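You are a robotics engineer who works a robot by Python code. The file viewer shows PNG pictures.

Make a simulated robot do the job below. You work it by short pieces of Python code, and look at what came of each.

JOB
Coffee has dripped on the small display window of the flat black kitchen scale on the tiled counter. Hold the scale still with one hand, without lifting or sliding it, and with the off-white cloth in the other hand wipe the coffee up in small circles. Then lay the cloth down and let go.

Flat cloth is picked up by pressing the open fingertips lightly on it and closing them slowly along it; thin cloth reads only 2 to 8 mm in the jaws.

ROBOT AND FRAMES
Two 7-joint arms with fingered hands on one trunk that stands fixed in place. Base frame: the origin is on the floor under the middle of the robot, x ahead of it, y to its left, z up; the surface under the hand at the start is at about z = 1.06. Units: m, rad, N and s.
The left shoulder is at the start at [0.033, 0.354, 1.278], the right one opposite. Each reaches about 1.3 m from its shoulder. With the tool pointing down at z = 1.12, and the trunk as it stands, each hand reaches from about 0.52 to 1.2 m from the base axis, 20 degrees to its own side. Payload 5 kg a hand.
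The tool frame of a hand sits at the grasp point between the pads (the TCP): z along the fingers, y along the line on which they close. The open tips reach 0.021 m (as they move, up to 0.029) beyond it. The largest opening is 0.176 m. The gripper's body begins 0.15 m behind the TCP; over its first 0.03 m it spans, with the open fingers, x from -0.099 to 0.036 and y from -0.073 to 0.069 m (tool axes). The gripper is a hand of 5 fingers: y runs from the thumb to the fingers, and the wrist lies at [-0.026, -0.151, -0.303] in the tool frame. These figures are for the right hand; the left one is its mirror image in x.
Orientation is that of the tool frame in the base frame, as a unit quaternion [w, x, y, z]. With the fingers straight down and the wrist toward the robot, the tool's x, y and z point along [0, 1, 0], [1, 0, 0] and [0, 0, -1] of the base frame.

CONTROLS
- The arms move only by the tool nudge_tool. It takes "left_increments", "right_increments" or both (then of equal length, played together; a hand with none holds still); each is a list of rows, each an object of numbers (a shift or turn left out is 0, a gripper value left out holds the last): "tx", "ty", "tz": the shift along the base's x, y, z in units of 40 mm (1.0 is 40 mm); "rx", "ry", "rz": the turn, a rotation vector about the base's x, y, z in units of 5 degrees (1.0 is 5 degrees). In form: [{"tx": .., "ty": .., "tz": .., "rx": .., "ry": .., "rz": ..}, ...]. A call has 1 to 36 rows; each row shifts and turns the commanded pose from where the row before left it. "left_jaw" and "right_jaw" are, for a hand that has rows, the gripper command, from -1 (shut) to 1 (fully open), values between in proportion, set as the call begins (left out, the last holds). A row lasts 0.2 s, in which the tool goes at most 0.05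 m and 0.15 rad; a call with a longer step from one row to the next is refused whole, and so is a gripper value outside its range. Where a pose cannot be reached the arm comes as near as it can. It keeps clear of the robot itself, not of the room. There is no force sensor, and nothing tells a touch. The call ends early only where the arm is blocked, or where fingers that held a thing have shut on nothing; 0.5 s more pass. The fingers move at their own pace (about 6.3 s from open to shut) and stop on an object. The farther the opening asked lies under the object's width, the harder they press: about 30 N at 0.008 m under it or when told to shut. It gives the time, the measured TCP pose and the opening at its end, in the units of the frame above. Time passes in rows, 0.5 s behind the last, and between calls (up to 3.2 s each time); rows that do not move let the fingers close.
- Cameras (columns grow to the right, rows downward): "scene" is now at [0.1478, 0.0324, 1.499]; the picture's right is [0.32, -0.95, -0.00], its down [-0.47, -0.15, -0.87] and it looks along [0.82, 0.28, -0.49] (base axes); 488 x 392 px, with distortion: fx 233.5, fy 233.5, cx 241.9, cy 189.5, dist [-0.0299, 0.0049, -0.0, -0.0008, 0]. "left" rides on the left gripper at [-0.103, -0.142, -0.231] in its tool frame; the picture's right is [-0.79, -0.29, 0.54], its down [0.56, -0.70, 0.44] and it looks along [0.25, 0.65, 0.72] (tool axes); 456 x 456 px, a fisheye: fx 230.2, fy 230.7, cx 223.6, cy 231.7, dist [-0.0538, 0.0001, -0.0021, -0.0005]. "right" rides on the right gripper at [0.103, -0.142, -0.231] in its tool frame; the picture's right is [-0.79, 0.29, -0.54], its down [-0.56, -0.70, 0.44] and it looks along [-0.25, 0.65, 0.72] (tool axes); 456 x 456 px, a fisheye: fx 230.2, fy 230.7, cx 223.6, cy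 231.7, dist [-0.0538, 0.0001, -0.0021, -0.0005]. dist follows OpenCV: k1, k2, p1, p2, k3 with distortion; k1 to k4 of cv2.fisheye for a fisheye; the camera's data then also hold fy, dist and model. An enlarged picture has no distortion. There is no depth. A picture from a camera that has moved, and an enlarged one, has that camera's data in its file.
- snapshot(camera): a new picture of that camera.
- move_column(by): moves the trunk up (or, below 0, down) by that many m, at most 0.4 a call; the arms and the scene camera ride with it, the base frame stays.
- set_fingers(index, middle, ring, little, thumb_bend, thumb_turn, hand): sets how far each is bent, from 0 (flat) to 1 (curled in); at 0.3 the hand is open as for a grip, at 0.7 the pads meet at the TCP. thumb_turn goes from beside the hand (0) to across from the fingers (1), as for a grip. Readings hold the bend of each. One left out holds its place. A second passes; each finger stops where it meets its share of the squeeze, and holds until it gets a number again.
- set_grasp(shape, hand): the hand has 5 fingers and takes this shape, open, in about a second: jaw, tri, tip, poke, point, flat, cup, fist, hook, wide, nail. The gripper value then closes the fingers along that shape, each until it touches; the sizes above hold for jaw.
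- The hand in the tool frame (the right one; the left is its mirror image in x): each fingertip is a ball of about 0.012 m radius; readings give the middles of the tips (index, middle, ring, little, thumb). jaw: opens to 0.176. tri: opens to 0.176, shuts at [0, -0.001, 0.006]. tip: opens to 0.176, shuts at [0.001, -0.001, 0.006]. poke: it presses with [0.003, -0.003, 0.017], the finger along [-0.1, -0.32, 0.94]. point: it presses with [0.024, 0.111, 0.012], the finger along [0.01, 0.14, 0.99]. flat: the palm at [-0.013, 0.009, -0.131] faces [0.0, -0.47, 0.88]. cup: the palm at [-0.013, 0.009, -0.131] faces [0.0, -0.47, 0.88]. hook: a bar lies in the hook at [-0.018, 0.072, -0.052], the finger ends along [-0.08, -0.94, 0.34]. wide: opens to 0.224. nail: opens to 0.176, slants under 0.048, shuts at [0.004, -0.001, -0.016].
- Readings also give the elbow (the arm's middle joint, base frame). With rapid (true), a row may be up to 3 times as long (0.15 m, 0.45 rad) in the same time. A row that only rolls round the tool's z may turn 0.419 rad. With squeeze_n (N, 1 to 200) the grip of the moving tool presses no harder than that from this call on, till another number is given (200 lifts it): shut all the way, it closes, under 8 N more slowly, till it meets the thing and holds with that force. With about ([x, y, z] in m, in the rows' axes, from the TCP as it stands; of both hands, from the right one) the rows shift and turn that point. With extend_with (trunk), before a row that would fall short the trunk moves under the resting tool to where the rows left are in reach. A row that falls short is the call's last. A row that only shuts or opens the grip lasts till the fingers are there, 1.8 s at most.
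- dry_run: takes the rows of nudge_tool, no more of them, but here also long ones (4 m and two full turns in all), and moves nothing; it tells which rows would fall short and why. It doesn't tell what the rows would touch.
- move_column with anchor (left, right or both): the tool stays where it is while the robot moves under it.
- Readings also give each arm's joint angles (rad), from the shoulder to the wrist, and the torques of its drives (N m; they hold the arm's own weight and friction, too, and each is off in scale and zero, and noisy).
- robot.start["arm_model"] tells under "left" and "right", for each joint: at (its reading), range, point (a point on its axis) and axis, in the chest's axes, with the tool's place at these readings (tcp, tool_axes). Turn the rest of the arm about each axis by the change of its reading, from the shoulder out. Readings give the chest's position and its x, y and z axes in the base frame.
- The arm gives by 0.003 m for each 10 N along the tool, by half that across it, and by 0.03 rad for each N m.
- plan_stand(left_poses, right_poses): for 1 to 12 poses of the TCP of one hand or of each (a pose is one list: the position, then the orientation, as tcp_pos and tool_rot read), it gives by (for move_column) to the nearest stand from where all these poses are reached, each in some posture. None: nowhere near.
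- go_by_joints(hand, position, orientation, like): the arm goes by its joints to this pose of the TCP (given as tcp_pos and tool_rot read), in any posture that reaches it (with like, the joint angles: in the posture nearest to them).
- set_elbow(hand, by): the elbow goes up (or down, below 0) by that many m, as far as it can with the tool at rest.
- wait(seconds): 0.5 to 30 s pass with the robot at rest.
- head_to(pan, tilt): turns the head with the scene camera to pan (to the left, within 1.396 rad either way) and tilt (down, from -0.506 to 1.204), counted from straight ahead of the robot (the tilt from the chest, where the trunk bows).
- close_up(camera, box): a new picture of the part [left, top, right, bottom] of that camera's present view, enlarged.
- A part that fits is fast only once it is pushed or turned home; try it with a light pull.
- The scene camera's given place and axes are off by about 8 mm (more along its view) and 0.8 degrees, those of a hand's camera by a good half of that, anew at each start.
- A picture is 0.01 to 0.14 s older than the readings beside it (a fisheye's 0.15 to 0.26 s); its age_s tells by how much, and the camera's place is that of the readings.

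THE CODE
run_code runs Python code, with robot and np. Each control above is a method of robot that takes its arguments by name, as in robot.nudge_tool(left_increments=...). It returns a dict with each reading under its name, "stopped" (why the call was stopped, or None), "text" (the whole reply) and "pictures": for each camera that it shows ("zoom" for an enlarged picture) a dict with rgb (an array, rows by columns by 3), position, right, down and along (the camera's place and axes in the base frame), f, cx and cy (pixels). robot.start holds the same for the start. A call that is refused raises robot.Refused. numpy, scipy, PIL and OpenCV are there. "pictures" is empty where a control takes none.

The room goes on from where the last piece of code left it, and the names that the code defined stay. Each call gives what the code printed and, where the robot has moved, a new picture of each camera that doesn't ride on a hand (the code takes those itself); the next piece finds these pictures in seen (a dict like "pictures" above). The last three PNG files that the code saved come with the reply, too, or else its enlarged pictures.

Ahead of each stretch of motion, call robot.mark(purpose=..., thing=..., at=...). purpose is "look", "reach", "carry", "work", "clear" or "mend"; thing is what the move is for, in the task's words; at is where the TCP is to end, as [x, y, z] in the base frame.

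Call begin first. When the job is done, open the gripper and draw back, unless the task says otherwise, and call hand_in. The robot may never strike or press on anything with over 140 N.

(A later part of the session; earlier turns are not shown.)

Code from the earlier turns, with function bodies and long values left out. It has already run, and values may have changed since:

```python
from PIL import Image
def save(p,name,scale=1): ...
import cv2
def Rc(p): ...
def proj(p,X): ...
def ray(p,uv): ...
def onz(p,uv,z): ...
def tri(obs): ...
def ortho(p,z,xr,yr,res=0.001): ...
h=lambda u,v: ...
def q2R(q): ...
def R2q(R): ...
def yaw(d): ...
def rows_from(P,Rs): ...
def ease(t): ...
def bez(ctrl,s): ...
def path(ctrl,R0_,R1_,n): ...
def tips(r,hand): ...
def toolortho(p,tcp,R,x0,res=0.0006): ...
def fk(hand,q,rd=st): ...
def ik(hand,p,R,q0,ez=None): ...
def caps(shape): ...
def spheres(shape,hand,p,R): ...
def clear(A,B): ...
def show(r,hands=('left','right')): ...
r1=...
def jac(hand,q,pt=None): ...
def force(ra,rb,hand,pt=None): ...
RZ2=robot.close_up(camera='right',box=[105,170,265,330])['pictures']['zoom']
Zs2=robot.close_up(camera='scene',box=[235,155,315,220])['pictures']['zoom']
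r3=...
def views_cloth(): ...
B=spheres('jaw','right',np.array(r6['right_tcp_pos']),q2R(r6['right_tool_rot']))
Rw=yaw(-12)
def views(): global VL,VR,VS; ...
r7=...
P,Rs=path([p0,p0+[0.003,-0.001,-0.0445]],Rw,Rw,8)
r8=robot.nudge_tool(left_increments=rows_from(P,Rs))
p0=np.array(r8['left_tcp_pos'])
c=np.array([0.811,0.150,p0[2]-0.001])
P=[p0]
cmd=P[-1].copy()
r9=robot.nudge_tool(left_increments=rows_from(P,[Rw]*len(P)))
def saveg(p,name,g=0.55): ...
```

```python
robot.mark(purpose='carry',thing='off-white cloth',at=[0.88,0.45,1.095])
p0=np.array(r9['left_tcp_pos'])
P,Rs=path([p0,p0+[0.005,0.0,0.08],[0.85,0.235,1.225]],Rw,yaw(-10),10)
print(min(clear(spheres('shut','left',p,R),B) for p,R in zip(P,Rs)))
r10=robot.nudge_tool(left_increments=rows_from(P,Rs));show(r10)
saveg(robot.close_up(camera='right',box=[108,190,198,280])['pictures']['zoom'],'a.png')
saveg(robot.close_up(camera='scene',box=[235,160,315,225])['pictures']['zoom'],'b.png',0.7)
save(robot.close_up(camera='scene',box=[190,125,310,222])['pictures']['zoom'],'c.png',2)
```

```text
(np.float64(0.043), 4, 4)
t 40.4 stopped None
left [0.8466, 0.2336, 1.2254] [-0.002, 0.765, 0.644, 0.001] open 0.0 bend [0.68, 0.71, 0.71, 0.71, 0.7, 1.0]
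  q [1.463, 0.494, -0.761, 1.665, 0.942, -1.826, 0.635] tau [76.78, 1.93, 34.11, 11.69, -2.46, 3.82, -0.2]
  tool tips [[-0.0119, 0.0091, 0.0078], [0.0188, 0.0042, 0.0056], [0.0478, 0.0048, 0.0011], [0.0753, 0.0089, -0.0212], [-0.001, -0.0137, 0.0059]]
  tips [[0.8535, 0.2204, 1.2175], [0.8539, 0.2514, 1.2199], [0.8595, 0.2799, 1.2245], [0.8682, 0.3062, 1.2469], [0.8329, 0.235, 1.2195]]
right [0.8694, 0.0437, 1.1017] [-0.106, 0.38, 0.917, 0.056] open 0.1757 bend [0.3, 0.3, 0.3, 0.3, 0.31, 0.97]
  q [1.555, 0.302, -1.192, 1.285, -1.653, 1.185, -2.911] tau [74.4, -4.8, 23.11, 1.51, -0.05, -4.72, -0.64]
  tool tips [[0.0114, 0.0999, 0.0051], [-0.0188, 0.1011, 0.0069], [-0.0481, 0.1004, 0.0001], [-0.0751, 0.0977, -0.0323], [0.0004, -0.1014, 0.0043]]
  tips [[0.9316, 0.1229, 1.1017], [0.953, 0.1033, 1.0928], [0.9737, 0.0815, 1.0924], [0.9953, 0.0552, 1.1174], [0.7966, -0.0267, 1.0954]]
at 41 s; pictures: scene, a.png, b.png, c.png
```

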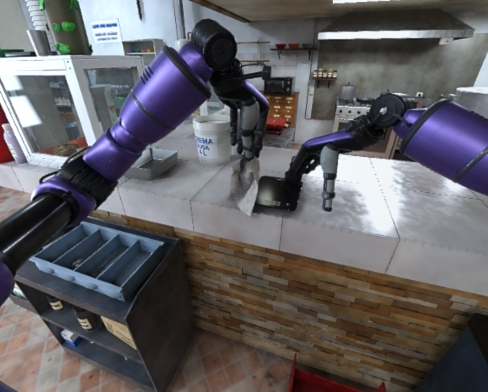

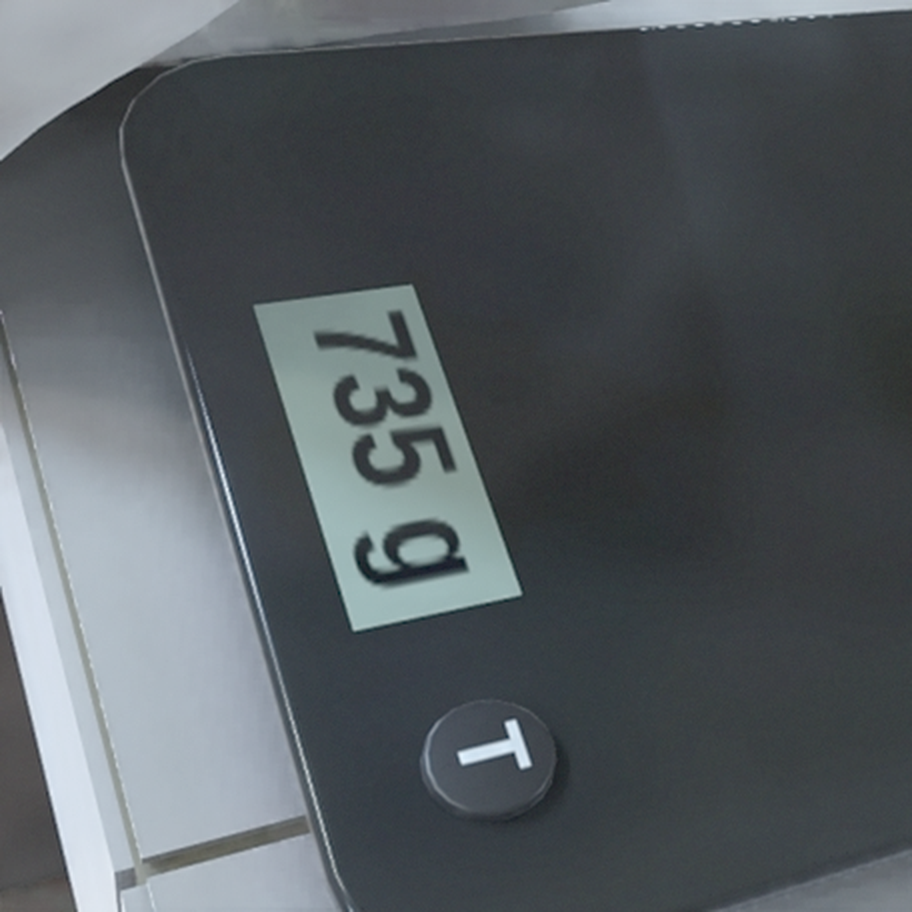

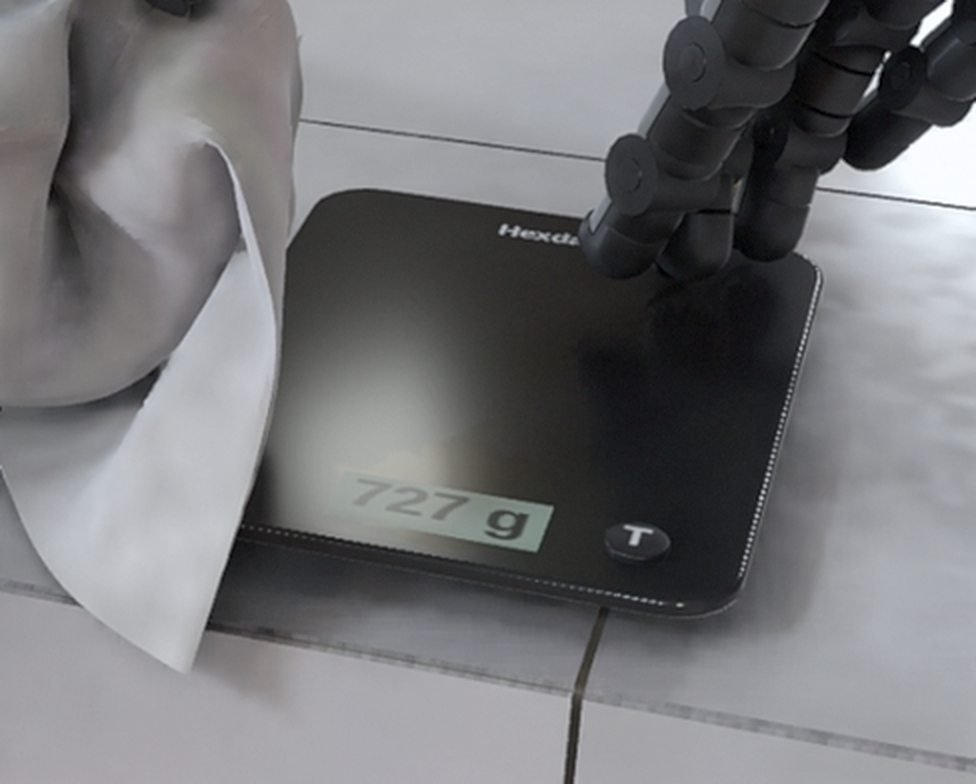

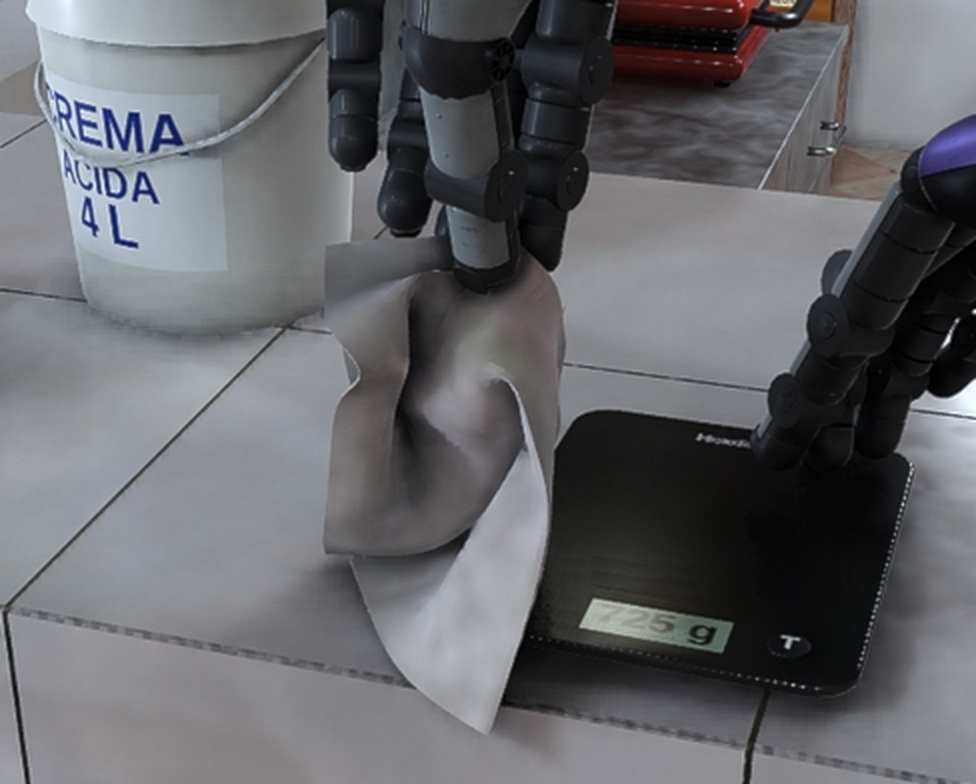

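```python
def avg(cam,box,n=4):
    ps=[robot.close_up(camera=cam,box=box)['pictures']['zoom'] for _ in range(n)]
    p=dict(ps[0]);p['rgb']=np.mean([q['rgb'] for q in ps],0);return p
Lc=robot.snapshot(camera='left')['pictures']['left'];u,v=proj(Lc,[0.805,0.15,1.078])[0];print(u,v)
A=avg('right',[108,198,184,274]);Bs=avg('scene',[235,160,315,225]);C=avg('left',[int(u-38),int(v-38),int(u+38),int(v+38)])
for n,p,g in(('a.png',A,5),('b.png',Bs,1.6),('c.png',C,5)):
    q=dict(p);q['rgb']=np.clip(p['rgb']*g,0,255)
    Image.fromarray(ortho(q,1.0775,(0.755,0.89),(0.07,0.235),0.0002)).save(n)
```

```text
320.2781521801613 286.7788783131355
at 41 s; pictures: a.png, b.png, c.png
```

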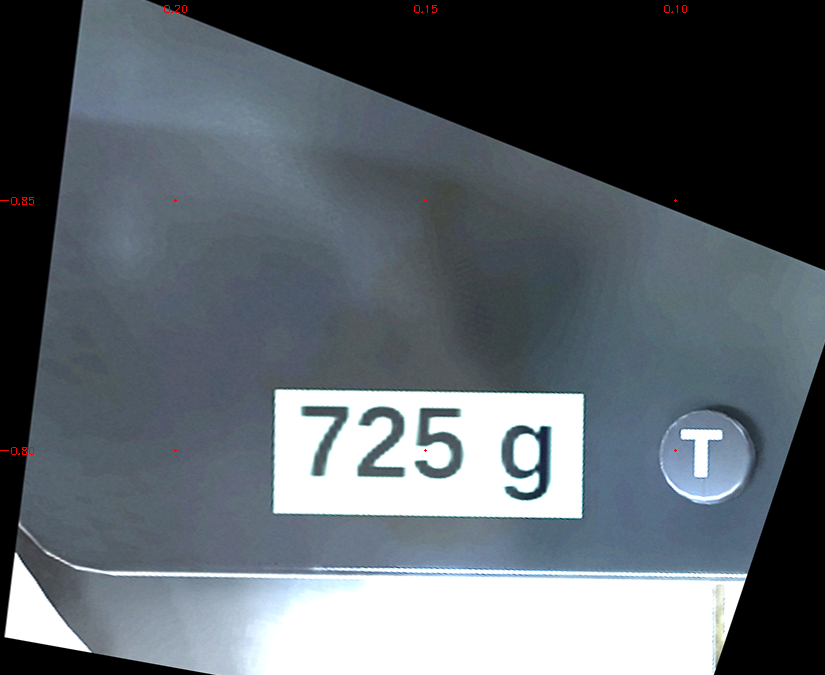

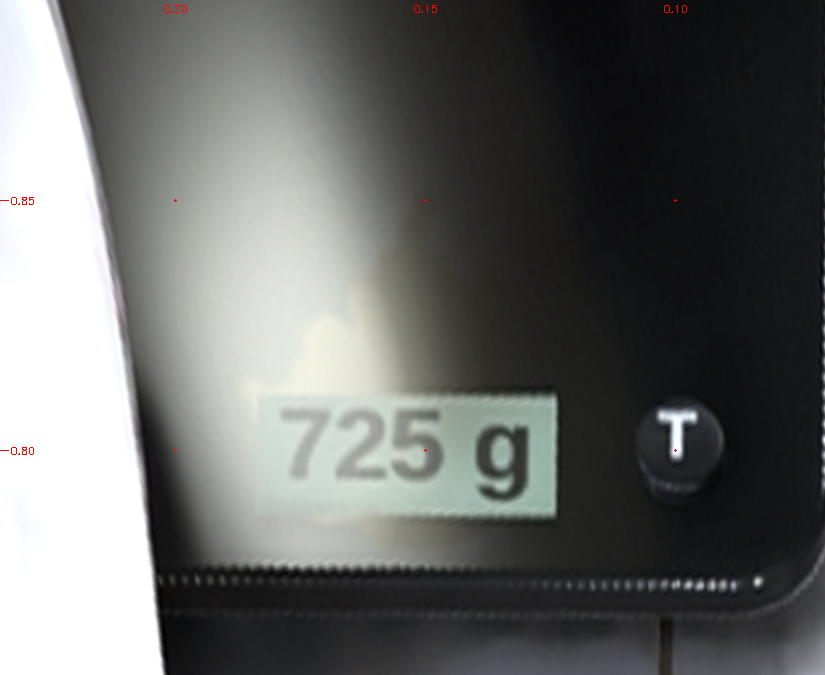

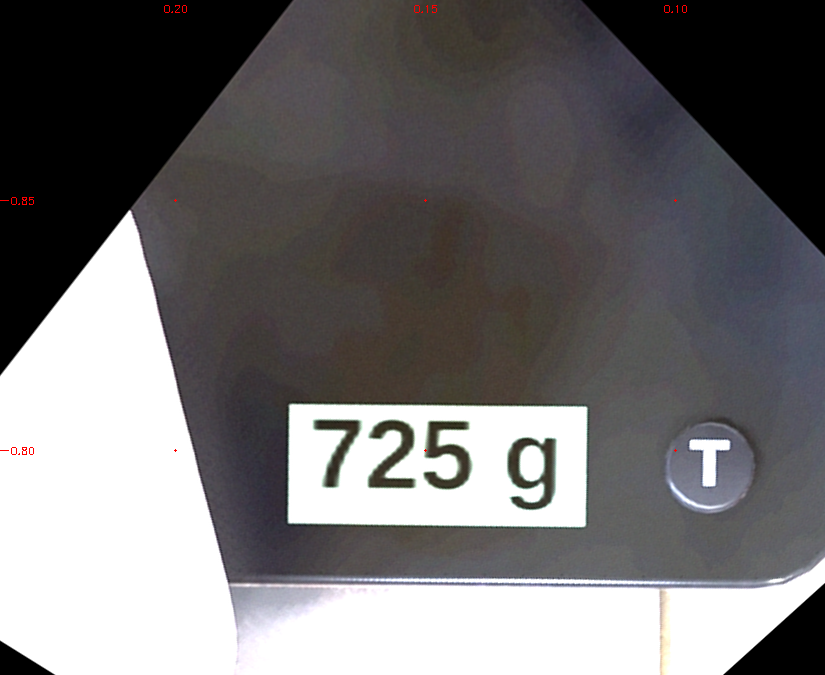

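```python
def rawortho(p,z,xr,yr,res):
    xs=np.arange(xr[1],xr[0],-res); ys=np.arange(yr[1],yr[0],-res)
    Y,X=np.meshgrid(ys,xs); uv=proj(p,np.stack([X.ravel(),Y.ravel(),np.full(X.size,z)],1)).astype('float32')
    return cv2.remap(np.asarray(p['rgb']).astype('float32'),uv[:,0].reshape(X.shape),uv[:,1].reshape(X.shape),cv2.INTER_LINEAR)
def chroma(p,k=600):
    o=cv2.GaussianBlur(rawortho(p,1.0775,(0.765,0.875),(0.09,0.22),0.0003),(0,0),1.5)+2
    c=np.log(o[...,0]/o[...,2]); return np.clip(128+k*(c-np.median(c)),0,255).astype('uint8'),o
out=[]
for p in(A,Bs,C,RZ2,Zs2,VR):
    im,o=chroma(p);out.append(im)
    row=int((0.875-0.7885)/0.0003);print([tuple(int(v) for v in o[row,int((0.22-y)/0.0003)]) for y in np.arange(0.175,0.12,-0.007)])
Image.fromarray(np.vstack([np.hstack(out[:3]),np.hstack(out[3:])])).save('a.png')
save(C,'b.png',2);save(Bs,'c.png',2)
```

```text
[(76, 96, 94), (81, 103, 100), (97, 122, 117), (99, 125, 120), (108, 139, 136), (113, 147, 146), (115, 150, 150), (117, 153, 153)]
[(122, 129, 123), (125, 131, 124), (121, 128, 121), (116, 125, 118), (109, 121, 113), (101, 115, 108), (101, 114, 108), (96, 111, 105)]
[(63, 73, 68), (68, 77, 72), (82, 92, 85), (84, 94, 87), (88, 101, 94), (96, 113, 107), (93, 109, 104), (53, 61, 58)]
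[(97, 129, 129), (97, 128, 128), (54, 51, 29), (51, 45, 22), (51, 45, 22), (51, 44, 22), (60, 68, 55), (86, 112, 111)]
[(144, 156, 150), (127, 130, 117), (75, 55, 26), (66, 47, 22), (59, 43, 19), (67, 61, 41), (111, 126, 120), (105, 122, 116)]
[(47, 49, 50), (81, 79, 84), (89, 85, 89), (86, 83, 85), (79, 76, 78), (20, 24, 25), (41, 53, 52), (58, 75, 72)]
at 41 s; pictures: a.png, b.png, c.png
```

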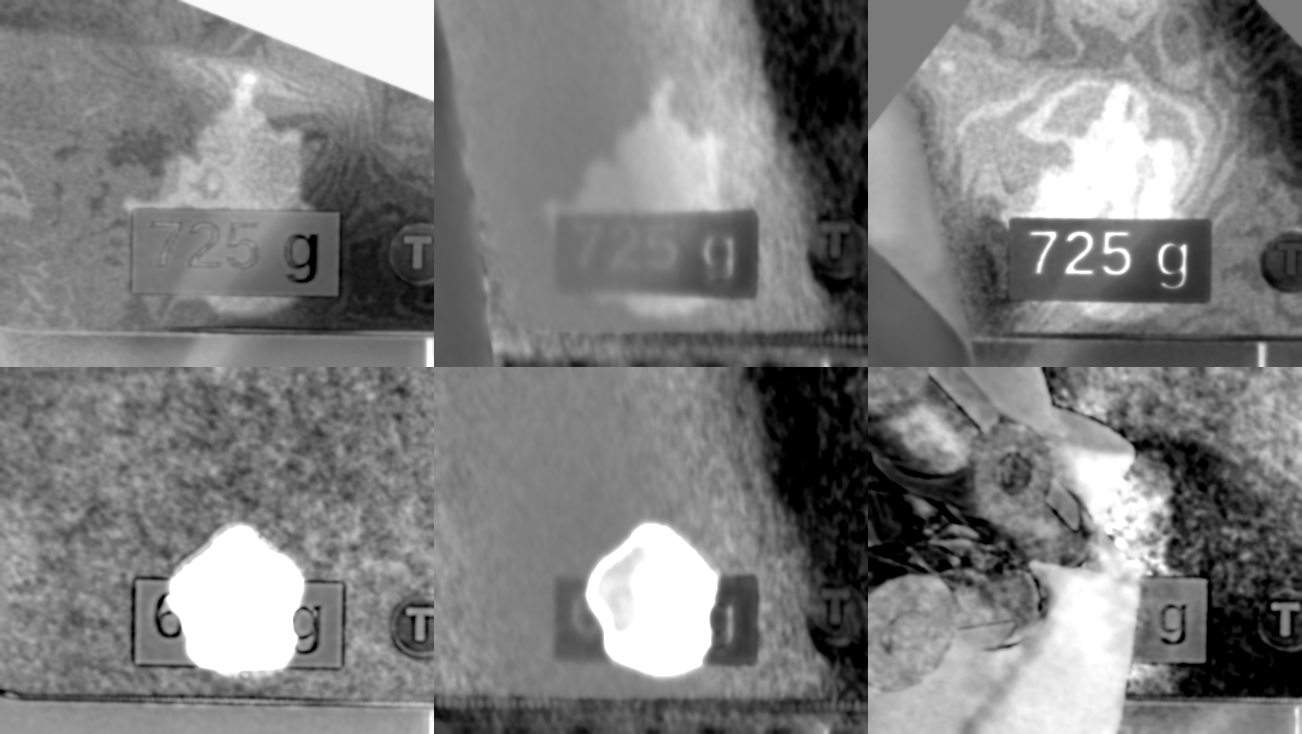

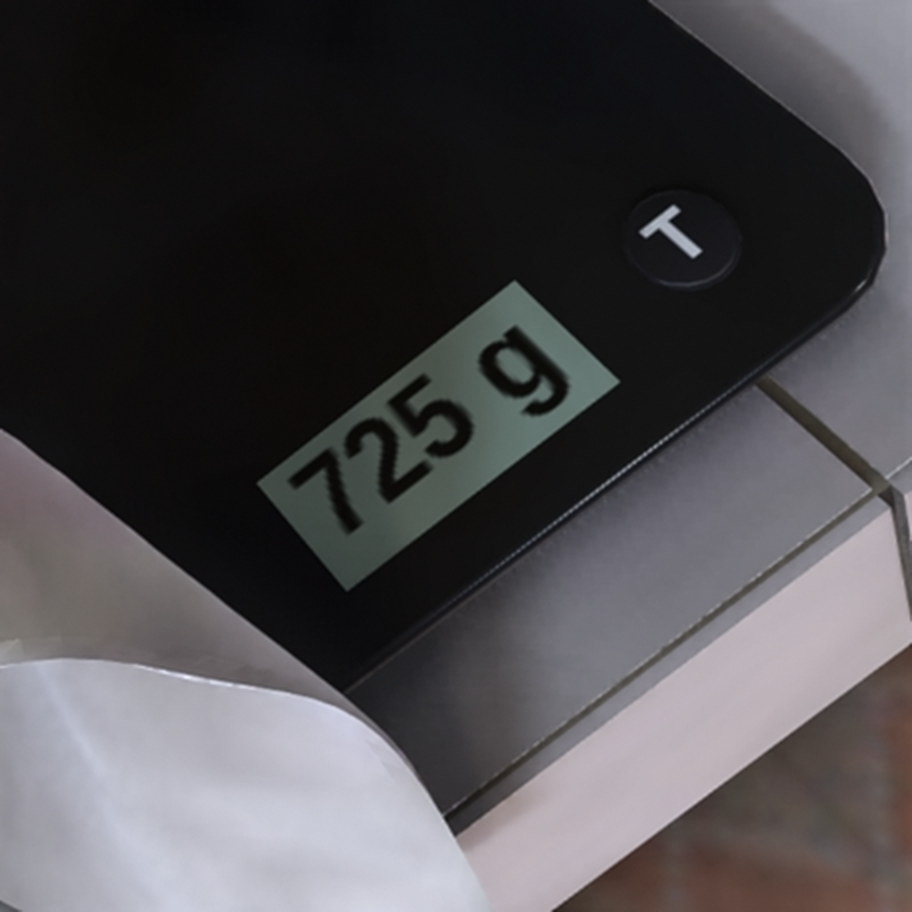

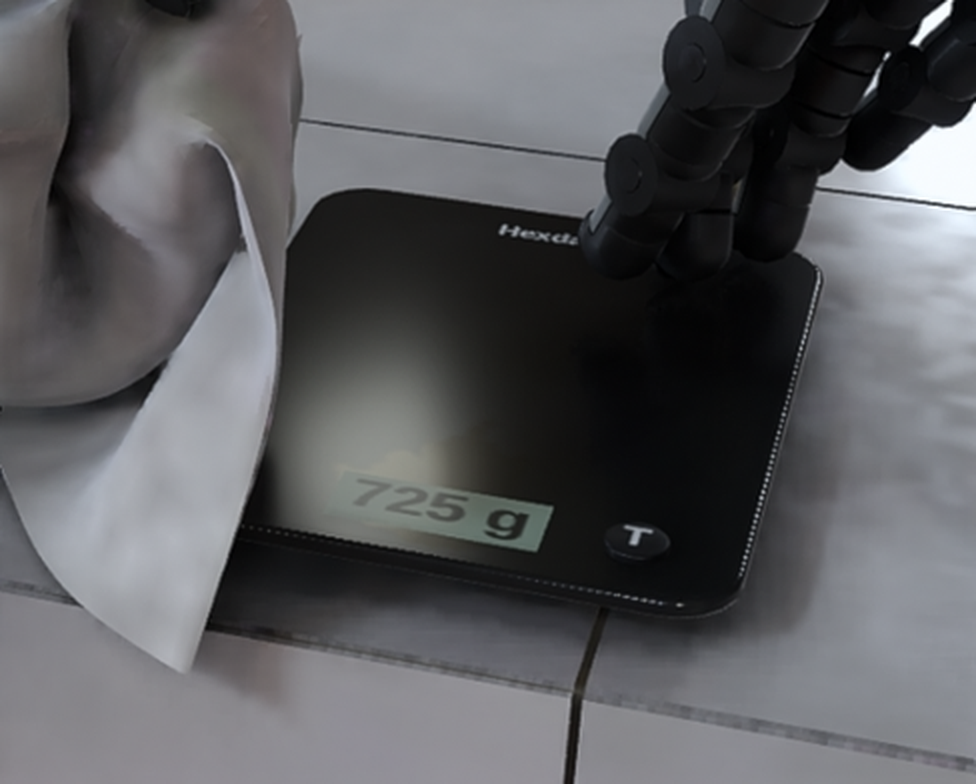

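```python
robot.mark(purpose='work',thing='coffee on the display window',at=[0.818,0.15,1.106])
p0=np.array(r10['left_tcp_pos'])
P,Rs=path([p0,[0.822,0.15,1.225],[0.818,0.143,1.19],[0.818,0.15,1.111]],yaw(-10),Rw,15)
cl=min(clear(spheres('shut','left',p,R),B) for p,R in zip(P,Rs));print(cl)
if cl[0]>0.02:
    r11=robot.nudge_tool(left_increments=rows_from(P,Rs));show(r11);print(force(r7,r11,'left'),force(r1,r11,'right',[-0.03,0.1,0.01]));views()
```

```text
(np.float64(0.03), 4, 4)
t 44.6 stopped None
left [0.8169, 0.1512, 1.1078] [-0.001, 0.776, 0.631, 0.0] open 0.0 bend [0.67, 0.71, 0.71, 0.71, 0.7, 1.0]
  q [1.309, 0.447, -0.845, 1.799, 0.84, -1.756, 0.757] tau [73.58, 1.85, 35.62, 13.26, -2.78, 3.16, -0.16]
  tool tips [[-0.0119, 0.0088, 0.0096], [0.0188, 0.0042, 0.0056], [0.0478, 0.0048, 0.0011], [0.0753, 0.0089, -0.0212], [-0.001, -0.0137, 0.0059]]
  tips [[0.8231, 0.1378, 1.0982], [0.8248, 0.1688, 1.1022], [0.8313, 0.197, 1.1068], [0.841, 0.2231, 1.1291], [0.8033, 0.153, 1.1019]]
right [0.8695, 0.0436, 1.1018] [-0.106, 0.38, 0.917, 0.056] open 0.1758 bend [0.3, 0.3, 0.3, 0.3, 0.31, 0.97]
  q [1.553, 0.302, -1.194, 1.285, -1.655, 1.185, -2.911] tau [74.65, -3.93, 23.67, 0.84, 0.46, -4.46, -0.82]
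  tool tips [[0.0114, 0.0999, 0.0051], [-0.0194, 0.0999, 0.0068], [-0.0481, 0.1004, 0.0001], [-0.0751, 0.0977, -0.0323], [0.0004, -0.1014, 0.0043]]
  tips [[0.9317, 0.1228, 1.1018], [0.9527, 0.102, 1.0928], [0.9738, 0.0814, 1.0925], [0.9954, 0.0551, 1.1175], [0.7967, -0.0268, 1.0955]]
[ 2.  -1.3  0.2] [-1.1 -2.   5.5]
at 45 s; pictures: scene, a.png, b.png, c.png
```

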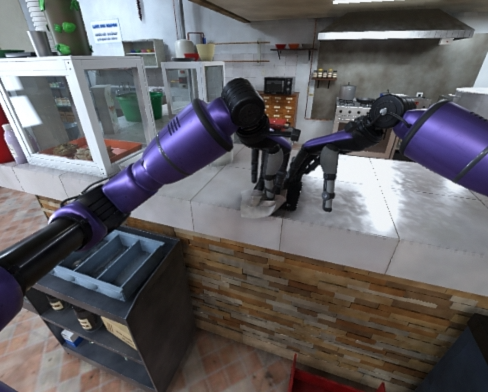

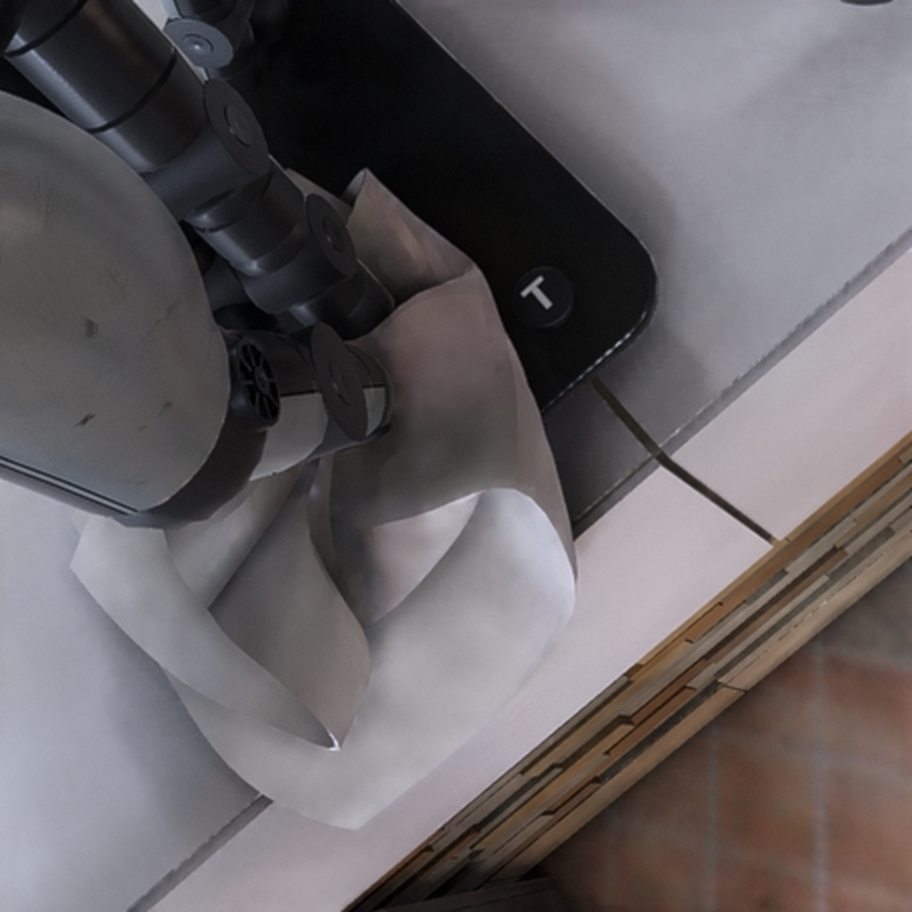

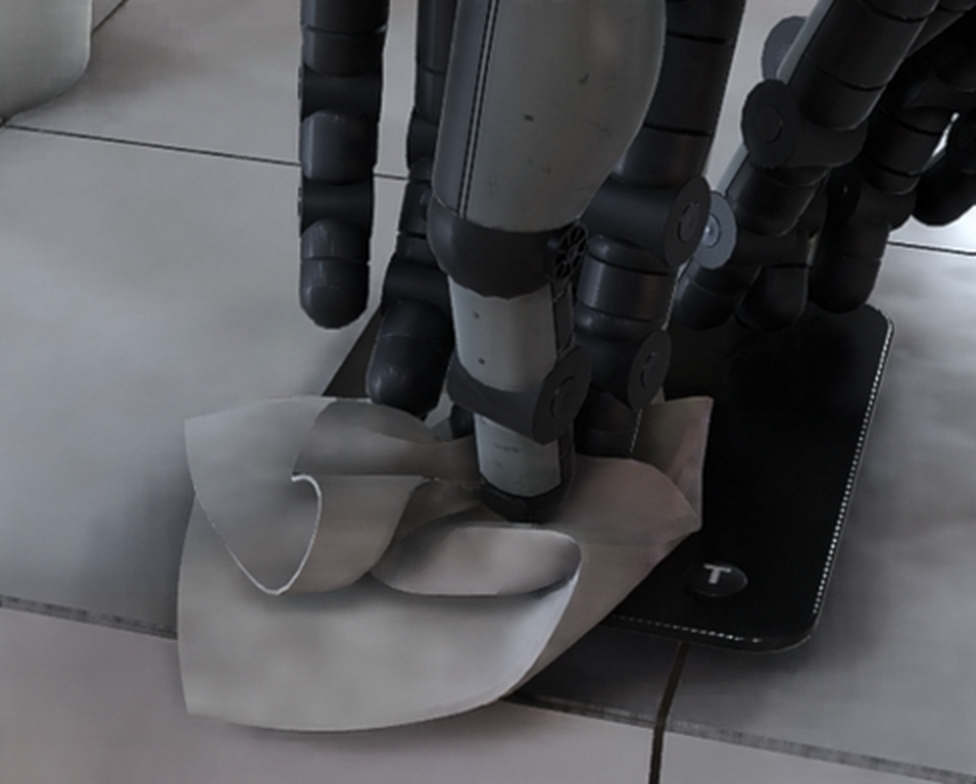

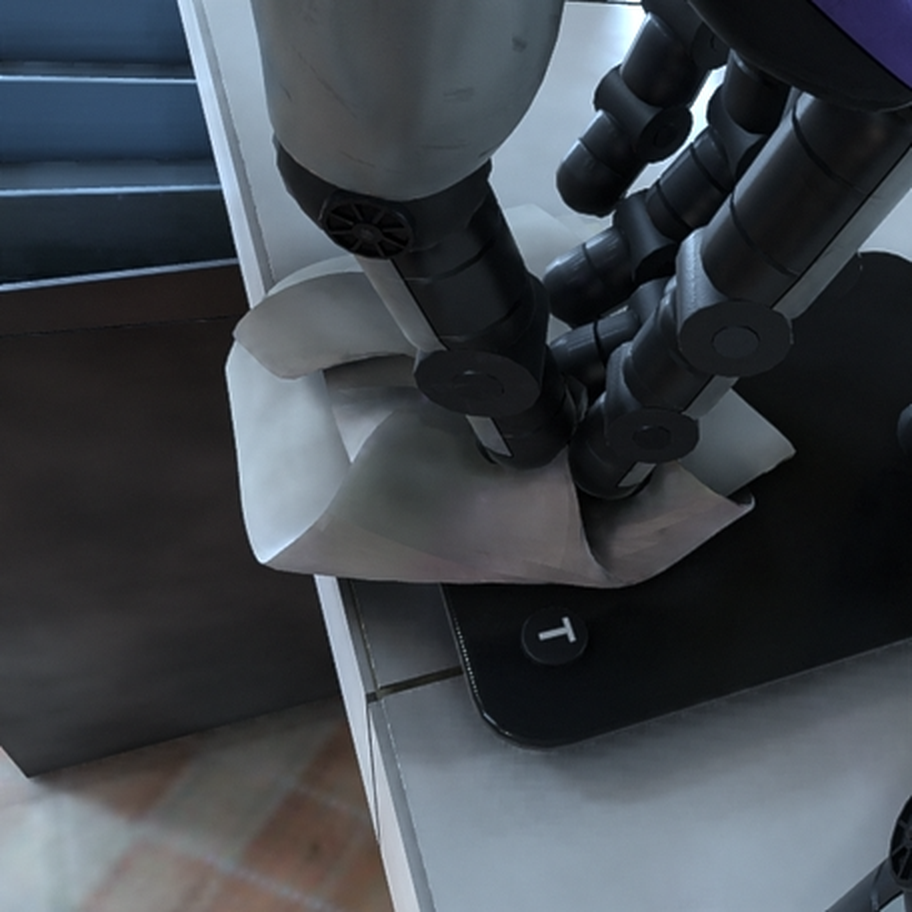

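```python
p0=np.array(r11['left_tcp_pos'])
P=[p0]
for i in range(1,37):
    s=ease(i/36); c=np.array([0.811+0.013*s,0.153+0.003*s,p0[2]-0.0065])
    a=np.pi/2+2*np.pi*i/9; w=ease(min(1,i/3))
    P.append(p0*(1-w)+w*(c+0.018*np.array([np.cos(a),np.sin(a),0])))
cl=min(clear(spheres('shut','left',p,Rw),B) for p in P);print(cl)
if cl[0]>0.012:
    r12=robot.nudge_tool(left_increments=rows_from(P,[Rw]*len(P)));show(r12);print(P[-1],force(r7,r12,'left'),force(r1,r12,'right',[-0.03,0.1,0.01]));views()
```

```text
(np.float64(0.011), 4, 4)
at 45 s; pictures: none, as the robot has not moved
```

```python
P=[p0]
for i in range(1,37):
    s=ease(i/36); c=np.array([0.811+0.011*s,0.153+0.006*s,p0[2]-0.0065])
    a=np.pi/2+2*np.pi*i/9; w=ease(min(1,i/3))
    P.append(p0*(1-w)+w*(c+0.018*np.array([np.cos(a),np.sin(a),0])))
cl=min(clear(spheres('shut','left',p,Rw),B) for p in P);print(cl)
if cl[0]>0.012:
    r12=robot.nudge_tool(left_increments=rows_from(P,[Rw]*len(P)));show(r12);print(P[-1],force(r7,r12,'left'),force(r1,r12,'right',[-0.03,0.1,0.01]));views()
```

```text
(np.float64(0.014), 4, 4)
t 52.4 stopped None
left [0.823, 0.174, 1.1051] [0.004, 0.777, 0.629, 0.005] open 0.0 bend [0.67, 0.71, 0.71, 0.71, 0.7, 1.0]
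  q [1.295, 0.487, -0.834, 1.81, 0.846, -1.731, 0.731] tau [69.41, 3.0, 33.66, 13.79, -2.18, 2.38, -0.29]
  tool tips [[-0.0119, 0.0088, 0.0096], [0.0188, 0.0042, 0.0056], [0.0478, 0.0048, 0.0011], [0.0753, 0.0089, -0.0212], [-0.0004, -0.0136, 0.0057]]
  tips [[0.8293, 0.1605, 1.0956], [0.8311, 0.1915, 1.0996], [0.8377, 0.2198, 1.1042], [0.8471, 0.2458, 1.1266], [0.8097, 0.1764, 1.0992]]
right [0.8694, 0.0439, 1.1019] [-0.106, 0.38, 0.917, 0.056] open 0.1758 bend [0.3, 0.3, 0.3, 0.3, 0.31, 0.97]
  q [1.553, 0.3, -1.194, 1.283, -1.655, 1.185, -2.911] tau [72.05, -4.03, 22.77, 1.07, 0.14, -4.66, -0.98]
  tool tips [[0.0114, 0.0999, 0.0051], [-0.0194, 0.0999, 0.0068], [-0.0481, 0.1004, 0.0001], [-0.0751, 0.0977, -0.0323], [0.0004, -0.1014, 0.0043]]
  tips [[0.9316, 0.1231, 1.1019], [0.9526, 0.1023, 1.0929], [0.9737, 0.0817, 1.0926], [0.9953, 0.0554, 1.1176], [0.7966, -0.0265, 1.0956]]
[0.822  0.177  1.1013] [ 5.2 -2.7  4.2] [-1.9 -3.   7.8]
at 53 s; pictures: scene, a.png, b.png, c.png
```

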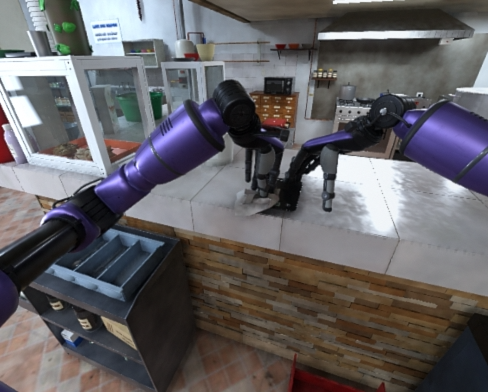

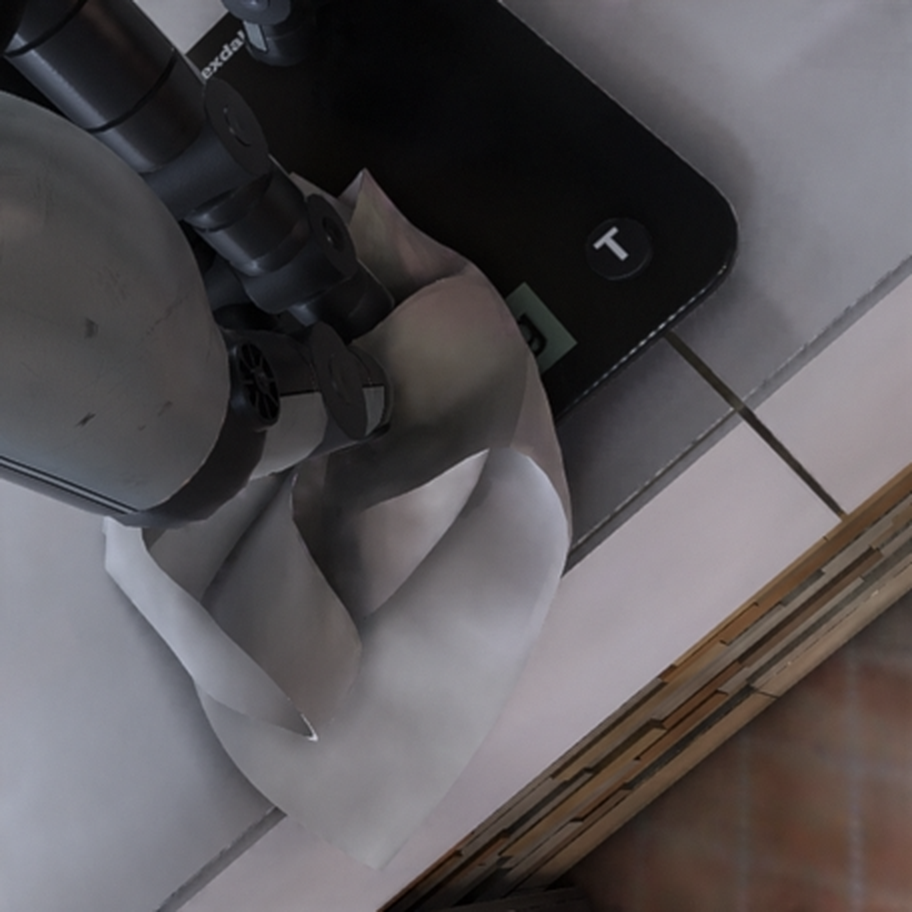

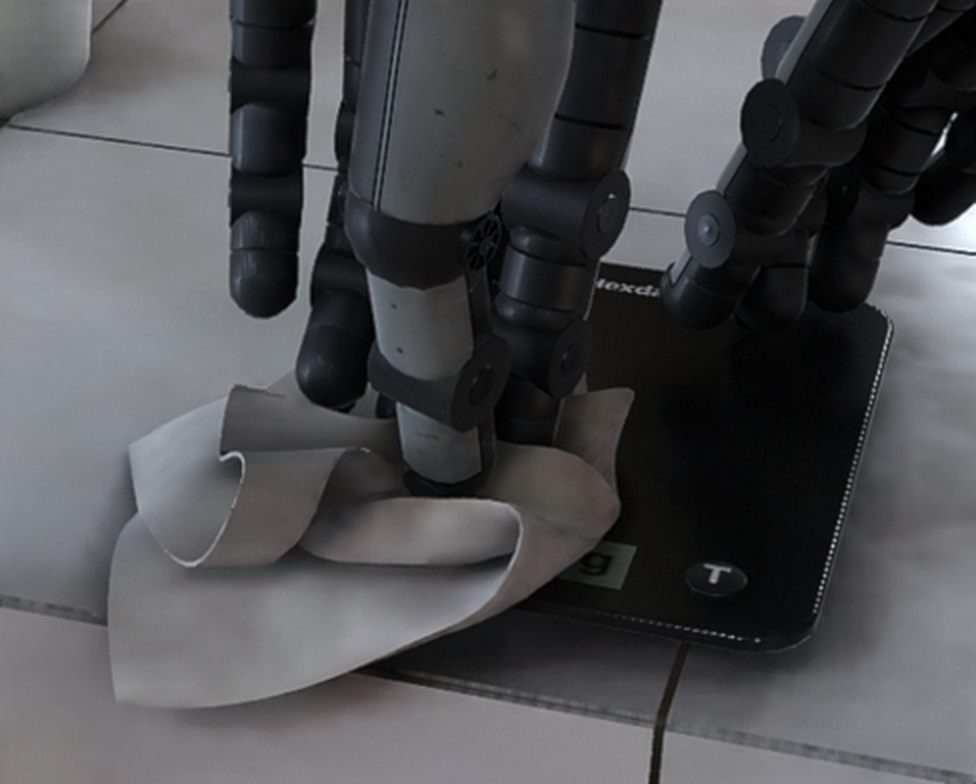

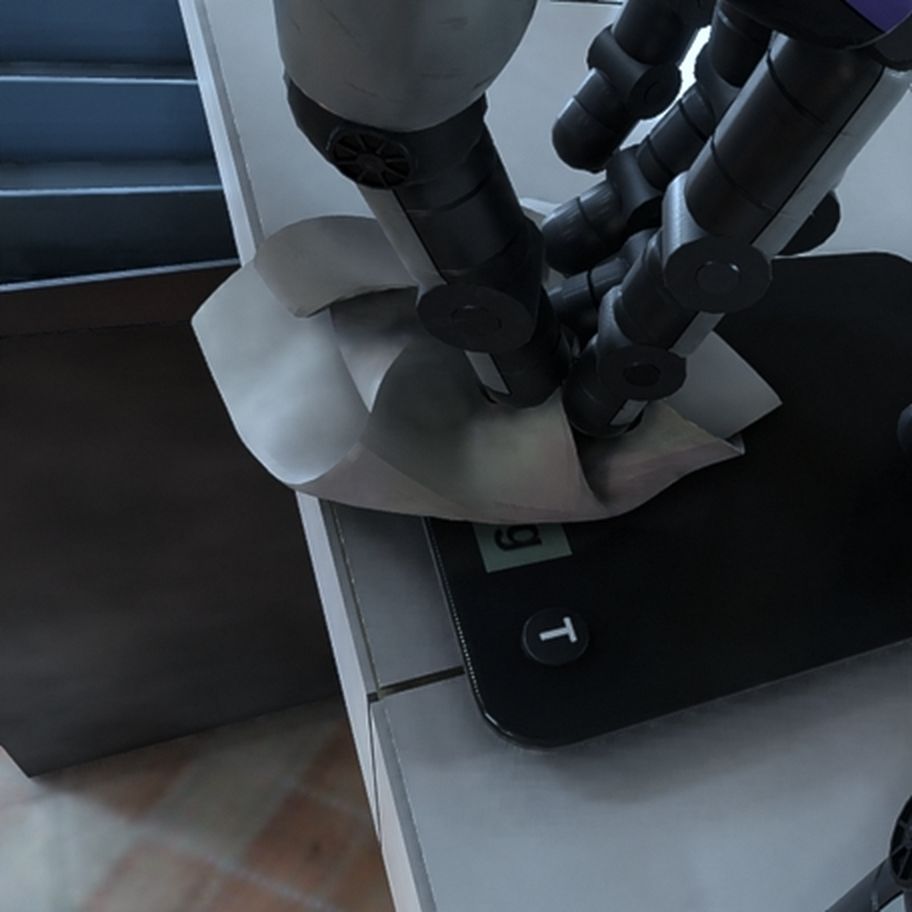

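```python
robot.mark(purpose='carry',thing='off-white cloth',at=[0.89,0.46,1.09])
p0=np.array(r12['left_tcp_pos'])
P,Rs=path([p0,p0+[0.005,0.0,0.11],[0.865,0.29,1.24]],Rw,yaw(-12),11)
r13=robot.nudge_tool(left_increments=rows_from(P,Rs));show(r13)
Lc=robot.snapshot(camera='left')['pictures']['left'];u,v=proj(Lc,[0.81,0.15,1.078])[0]
A2=avg('right',[108,198,184,274]);Bs2=avg('scene',[235,160,315,225]);C2=avg('left',[int(u-38),int(v-38),int(u+38),int(v+38)])
out=[chroma(p)[0] for p in(A,Bs,C,A2,Bs2,C2)]
Image.fromarray(np.vstack([np.hstack(out[:3]),np.hstack(out[3:])])).save('a.png')
save(Bs2,'b.png',2);save(robot.close_up(camera='scene',box=[170,125,290,222])['pictures']['zoom'],'c.png',2)
```

```text
t 55.3 stopped None
left [0.8648, 0.2922, 1.239] [-0.002, 0.777, 0.63, 0.001] open 0.0 bend [0.67, 0.71, 0.71, 0.71, 0.7, 1.0]
  q [1.47, 0.555, -0.726, 1.602, 0.99, -1.787, 0.506] tau [76.57, 3.34, 34.0, 12.78, -1.91, 4.16, -0.12]
  tool tips [[-0.0119, 0.0088, 0.0096], [0.0188, 0.0042, 0.0056], [0.0478, 0.0048, 0.0011], [0.0753, 0.0089, -0.0212], [-0.0004, -0.0136, 0.0057]]
  tips [[0.8709, 0.2788, 1.2293], [0.8728, 0.3098, 1.2335], [0.8794, 0.338, 1.2381], [0.8891, 0.3639, 1.2605], [0.8514, 0.2946, 1.2333]]
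right [0.8695, 0.0439, 1.1019] [-0.107, 0.379, 0.918, 0.057] open 0.1759 bend [0.3, 0.3, 0.3, 0.3, 0.31, 0.97]
  q [1.553, 0.302, -1.194, 1.285, -1.655, 1.183, -2.911] tau [73.1, -2.9, 23.66, 1.11, 0.32, -4.15, -0.92]
  tool tips [[0.0114, 0.0999, 0.0051], [-0.0194, 0.0999, 0.0068], [-0.0481, 0.1004, 0.0001], [-0.0751, 0.0977, -0.0323], [0.0004, -0.1014, 0.0043]]
  tips [[0.9315, 0.1232, 1.102], [0.9525, 0.1025, 1.093], [0.9737, 0.082, 1.0926], [0.9954, 0.0556, 1.1176], [0.7968, -0.0267, 1.0954]]
at 56 s; pictures: scene, a.png, b.png, c.png
```

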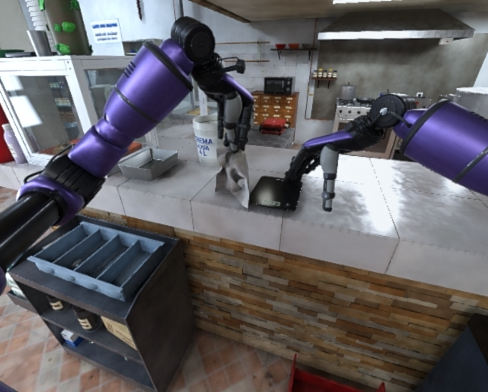

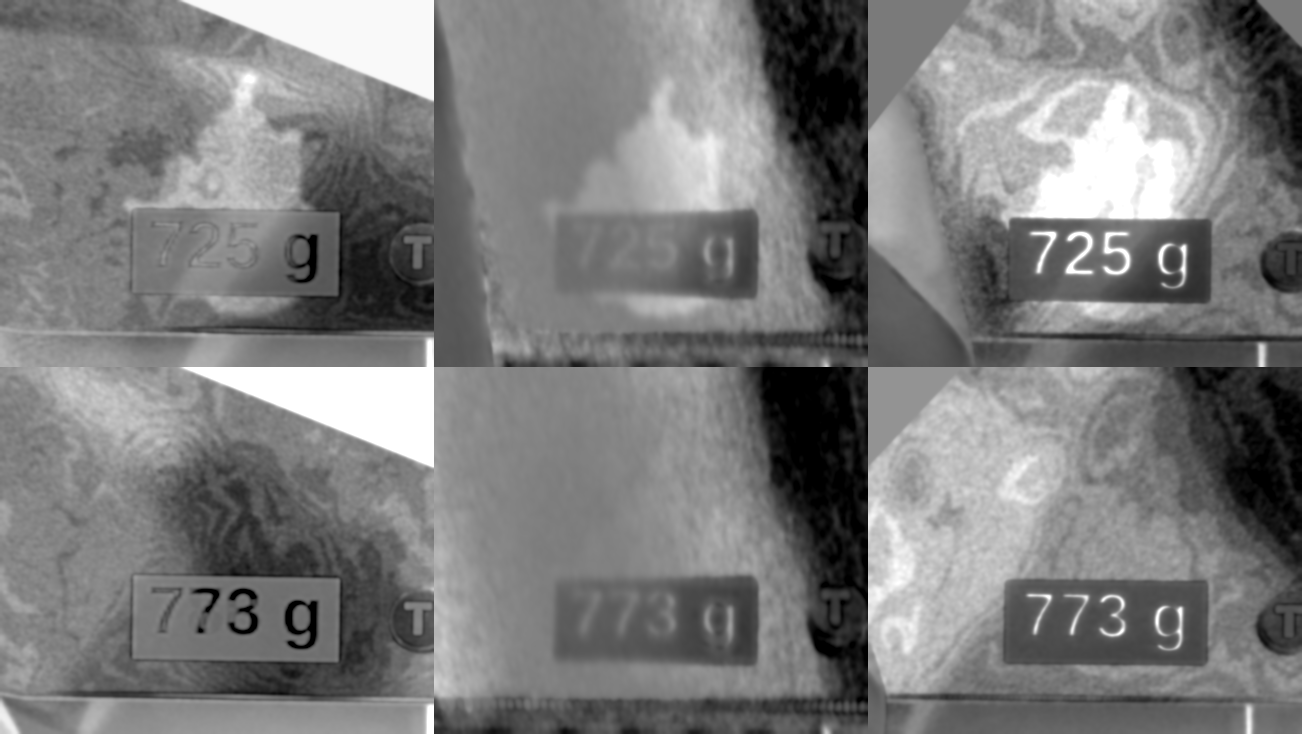

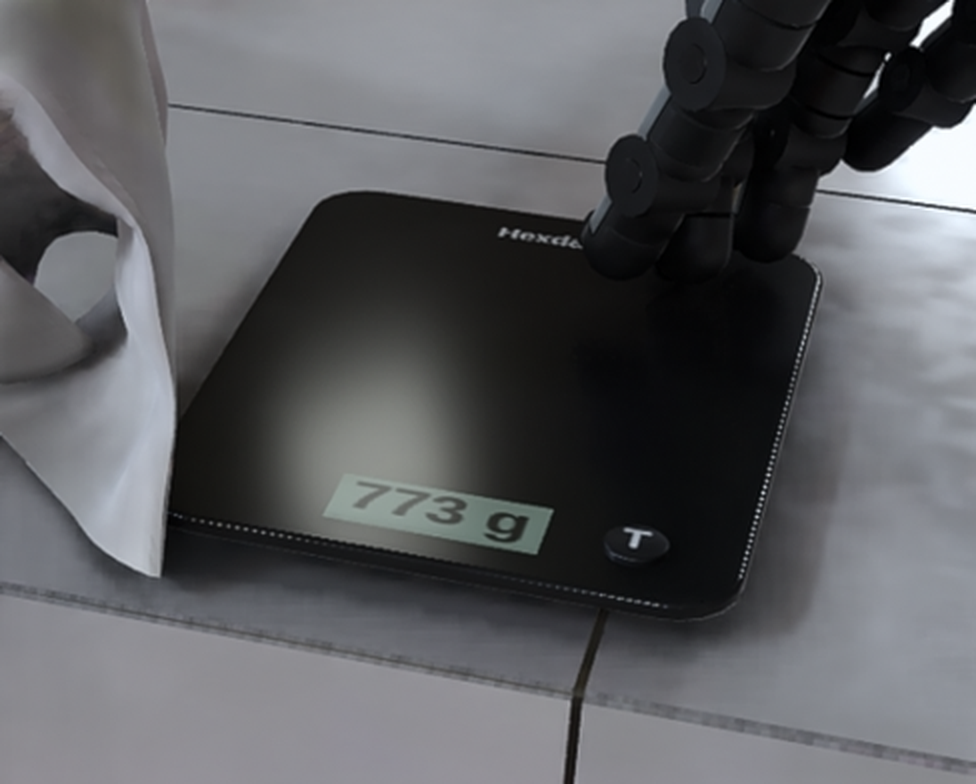

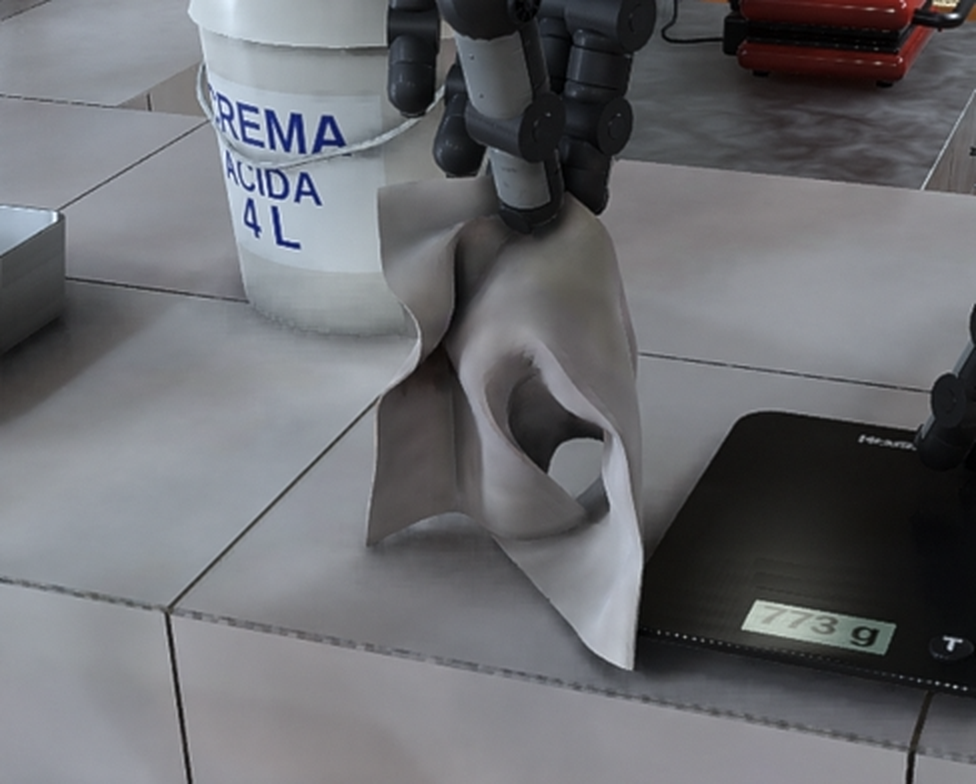

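```python
robot.mark(purpose='carry',thing='off-white cloth',at=[0.888,0.46,1.09])
p0=np.array(r13['left_tcp_pos'])
P,Rs=path([p0,[0.875,0.46,1.27],[0.88,0.53,1.22],[0.888,0.46,1.092]],yaw(-12),yaw(-12),16)
rows=rows_from(P,Rs);d=robot.dry_run(left_increments=rows);print(d['text'])
if 'every row is in reach' in d['text']:
    r14=robot.nudge_tool(left_increments=rows);show(r14,['left']);print(force(r3,r14,'left'));views_cloth()
```

```text
every row is in reach
left fingertips at the last pose, as now bent (base frame): [[0.894, 0.446, 1.082], [0.896, 0.477, 1.085], [0.903, 0.506, 1.09], [0.912, 0.531, 1.112], [0.875, 0.461, 1.085]]
t 59.3 stopped None
left [0.8875, 0.4599, 1.0902] [-0.003, 0.777, 0.63, 0.002] open 0.0 bend [0.67, 0.71, 0.71, 0.71, 0.7, 1.0]
  q [1.208, 0.798, -0.658, 1.6, 1.019, -1.536, 0.293] tau [72.21, 12.33, 36.17, 15.42, -0.7, 4.2, -0.19]
  tool tips [[-0.0119, 0.0088, 0.0096], [0.0188, 0.0042, 0.0056], [0.0478, 0.0048, 0.0011], [0.0753, 0.0089, -0.0212], [-0.0004, -0.0136, 0.0057]]
  tips [[0.8936, 0.4465, 1.0805], [0.8955, 0.4775, 1.0847], [0.9021, 0.5057, 1.0894], [0.9118, 0.5316, 1.1119], [0.8741, 0.4624, 1.0845]]
[ 2.2  2.1 -2.3]
at 59 s; pictures: scene, a.png, b.png, c.png
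```

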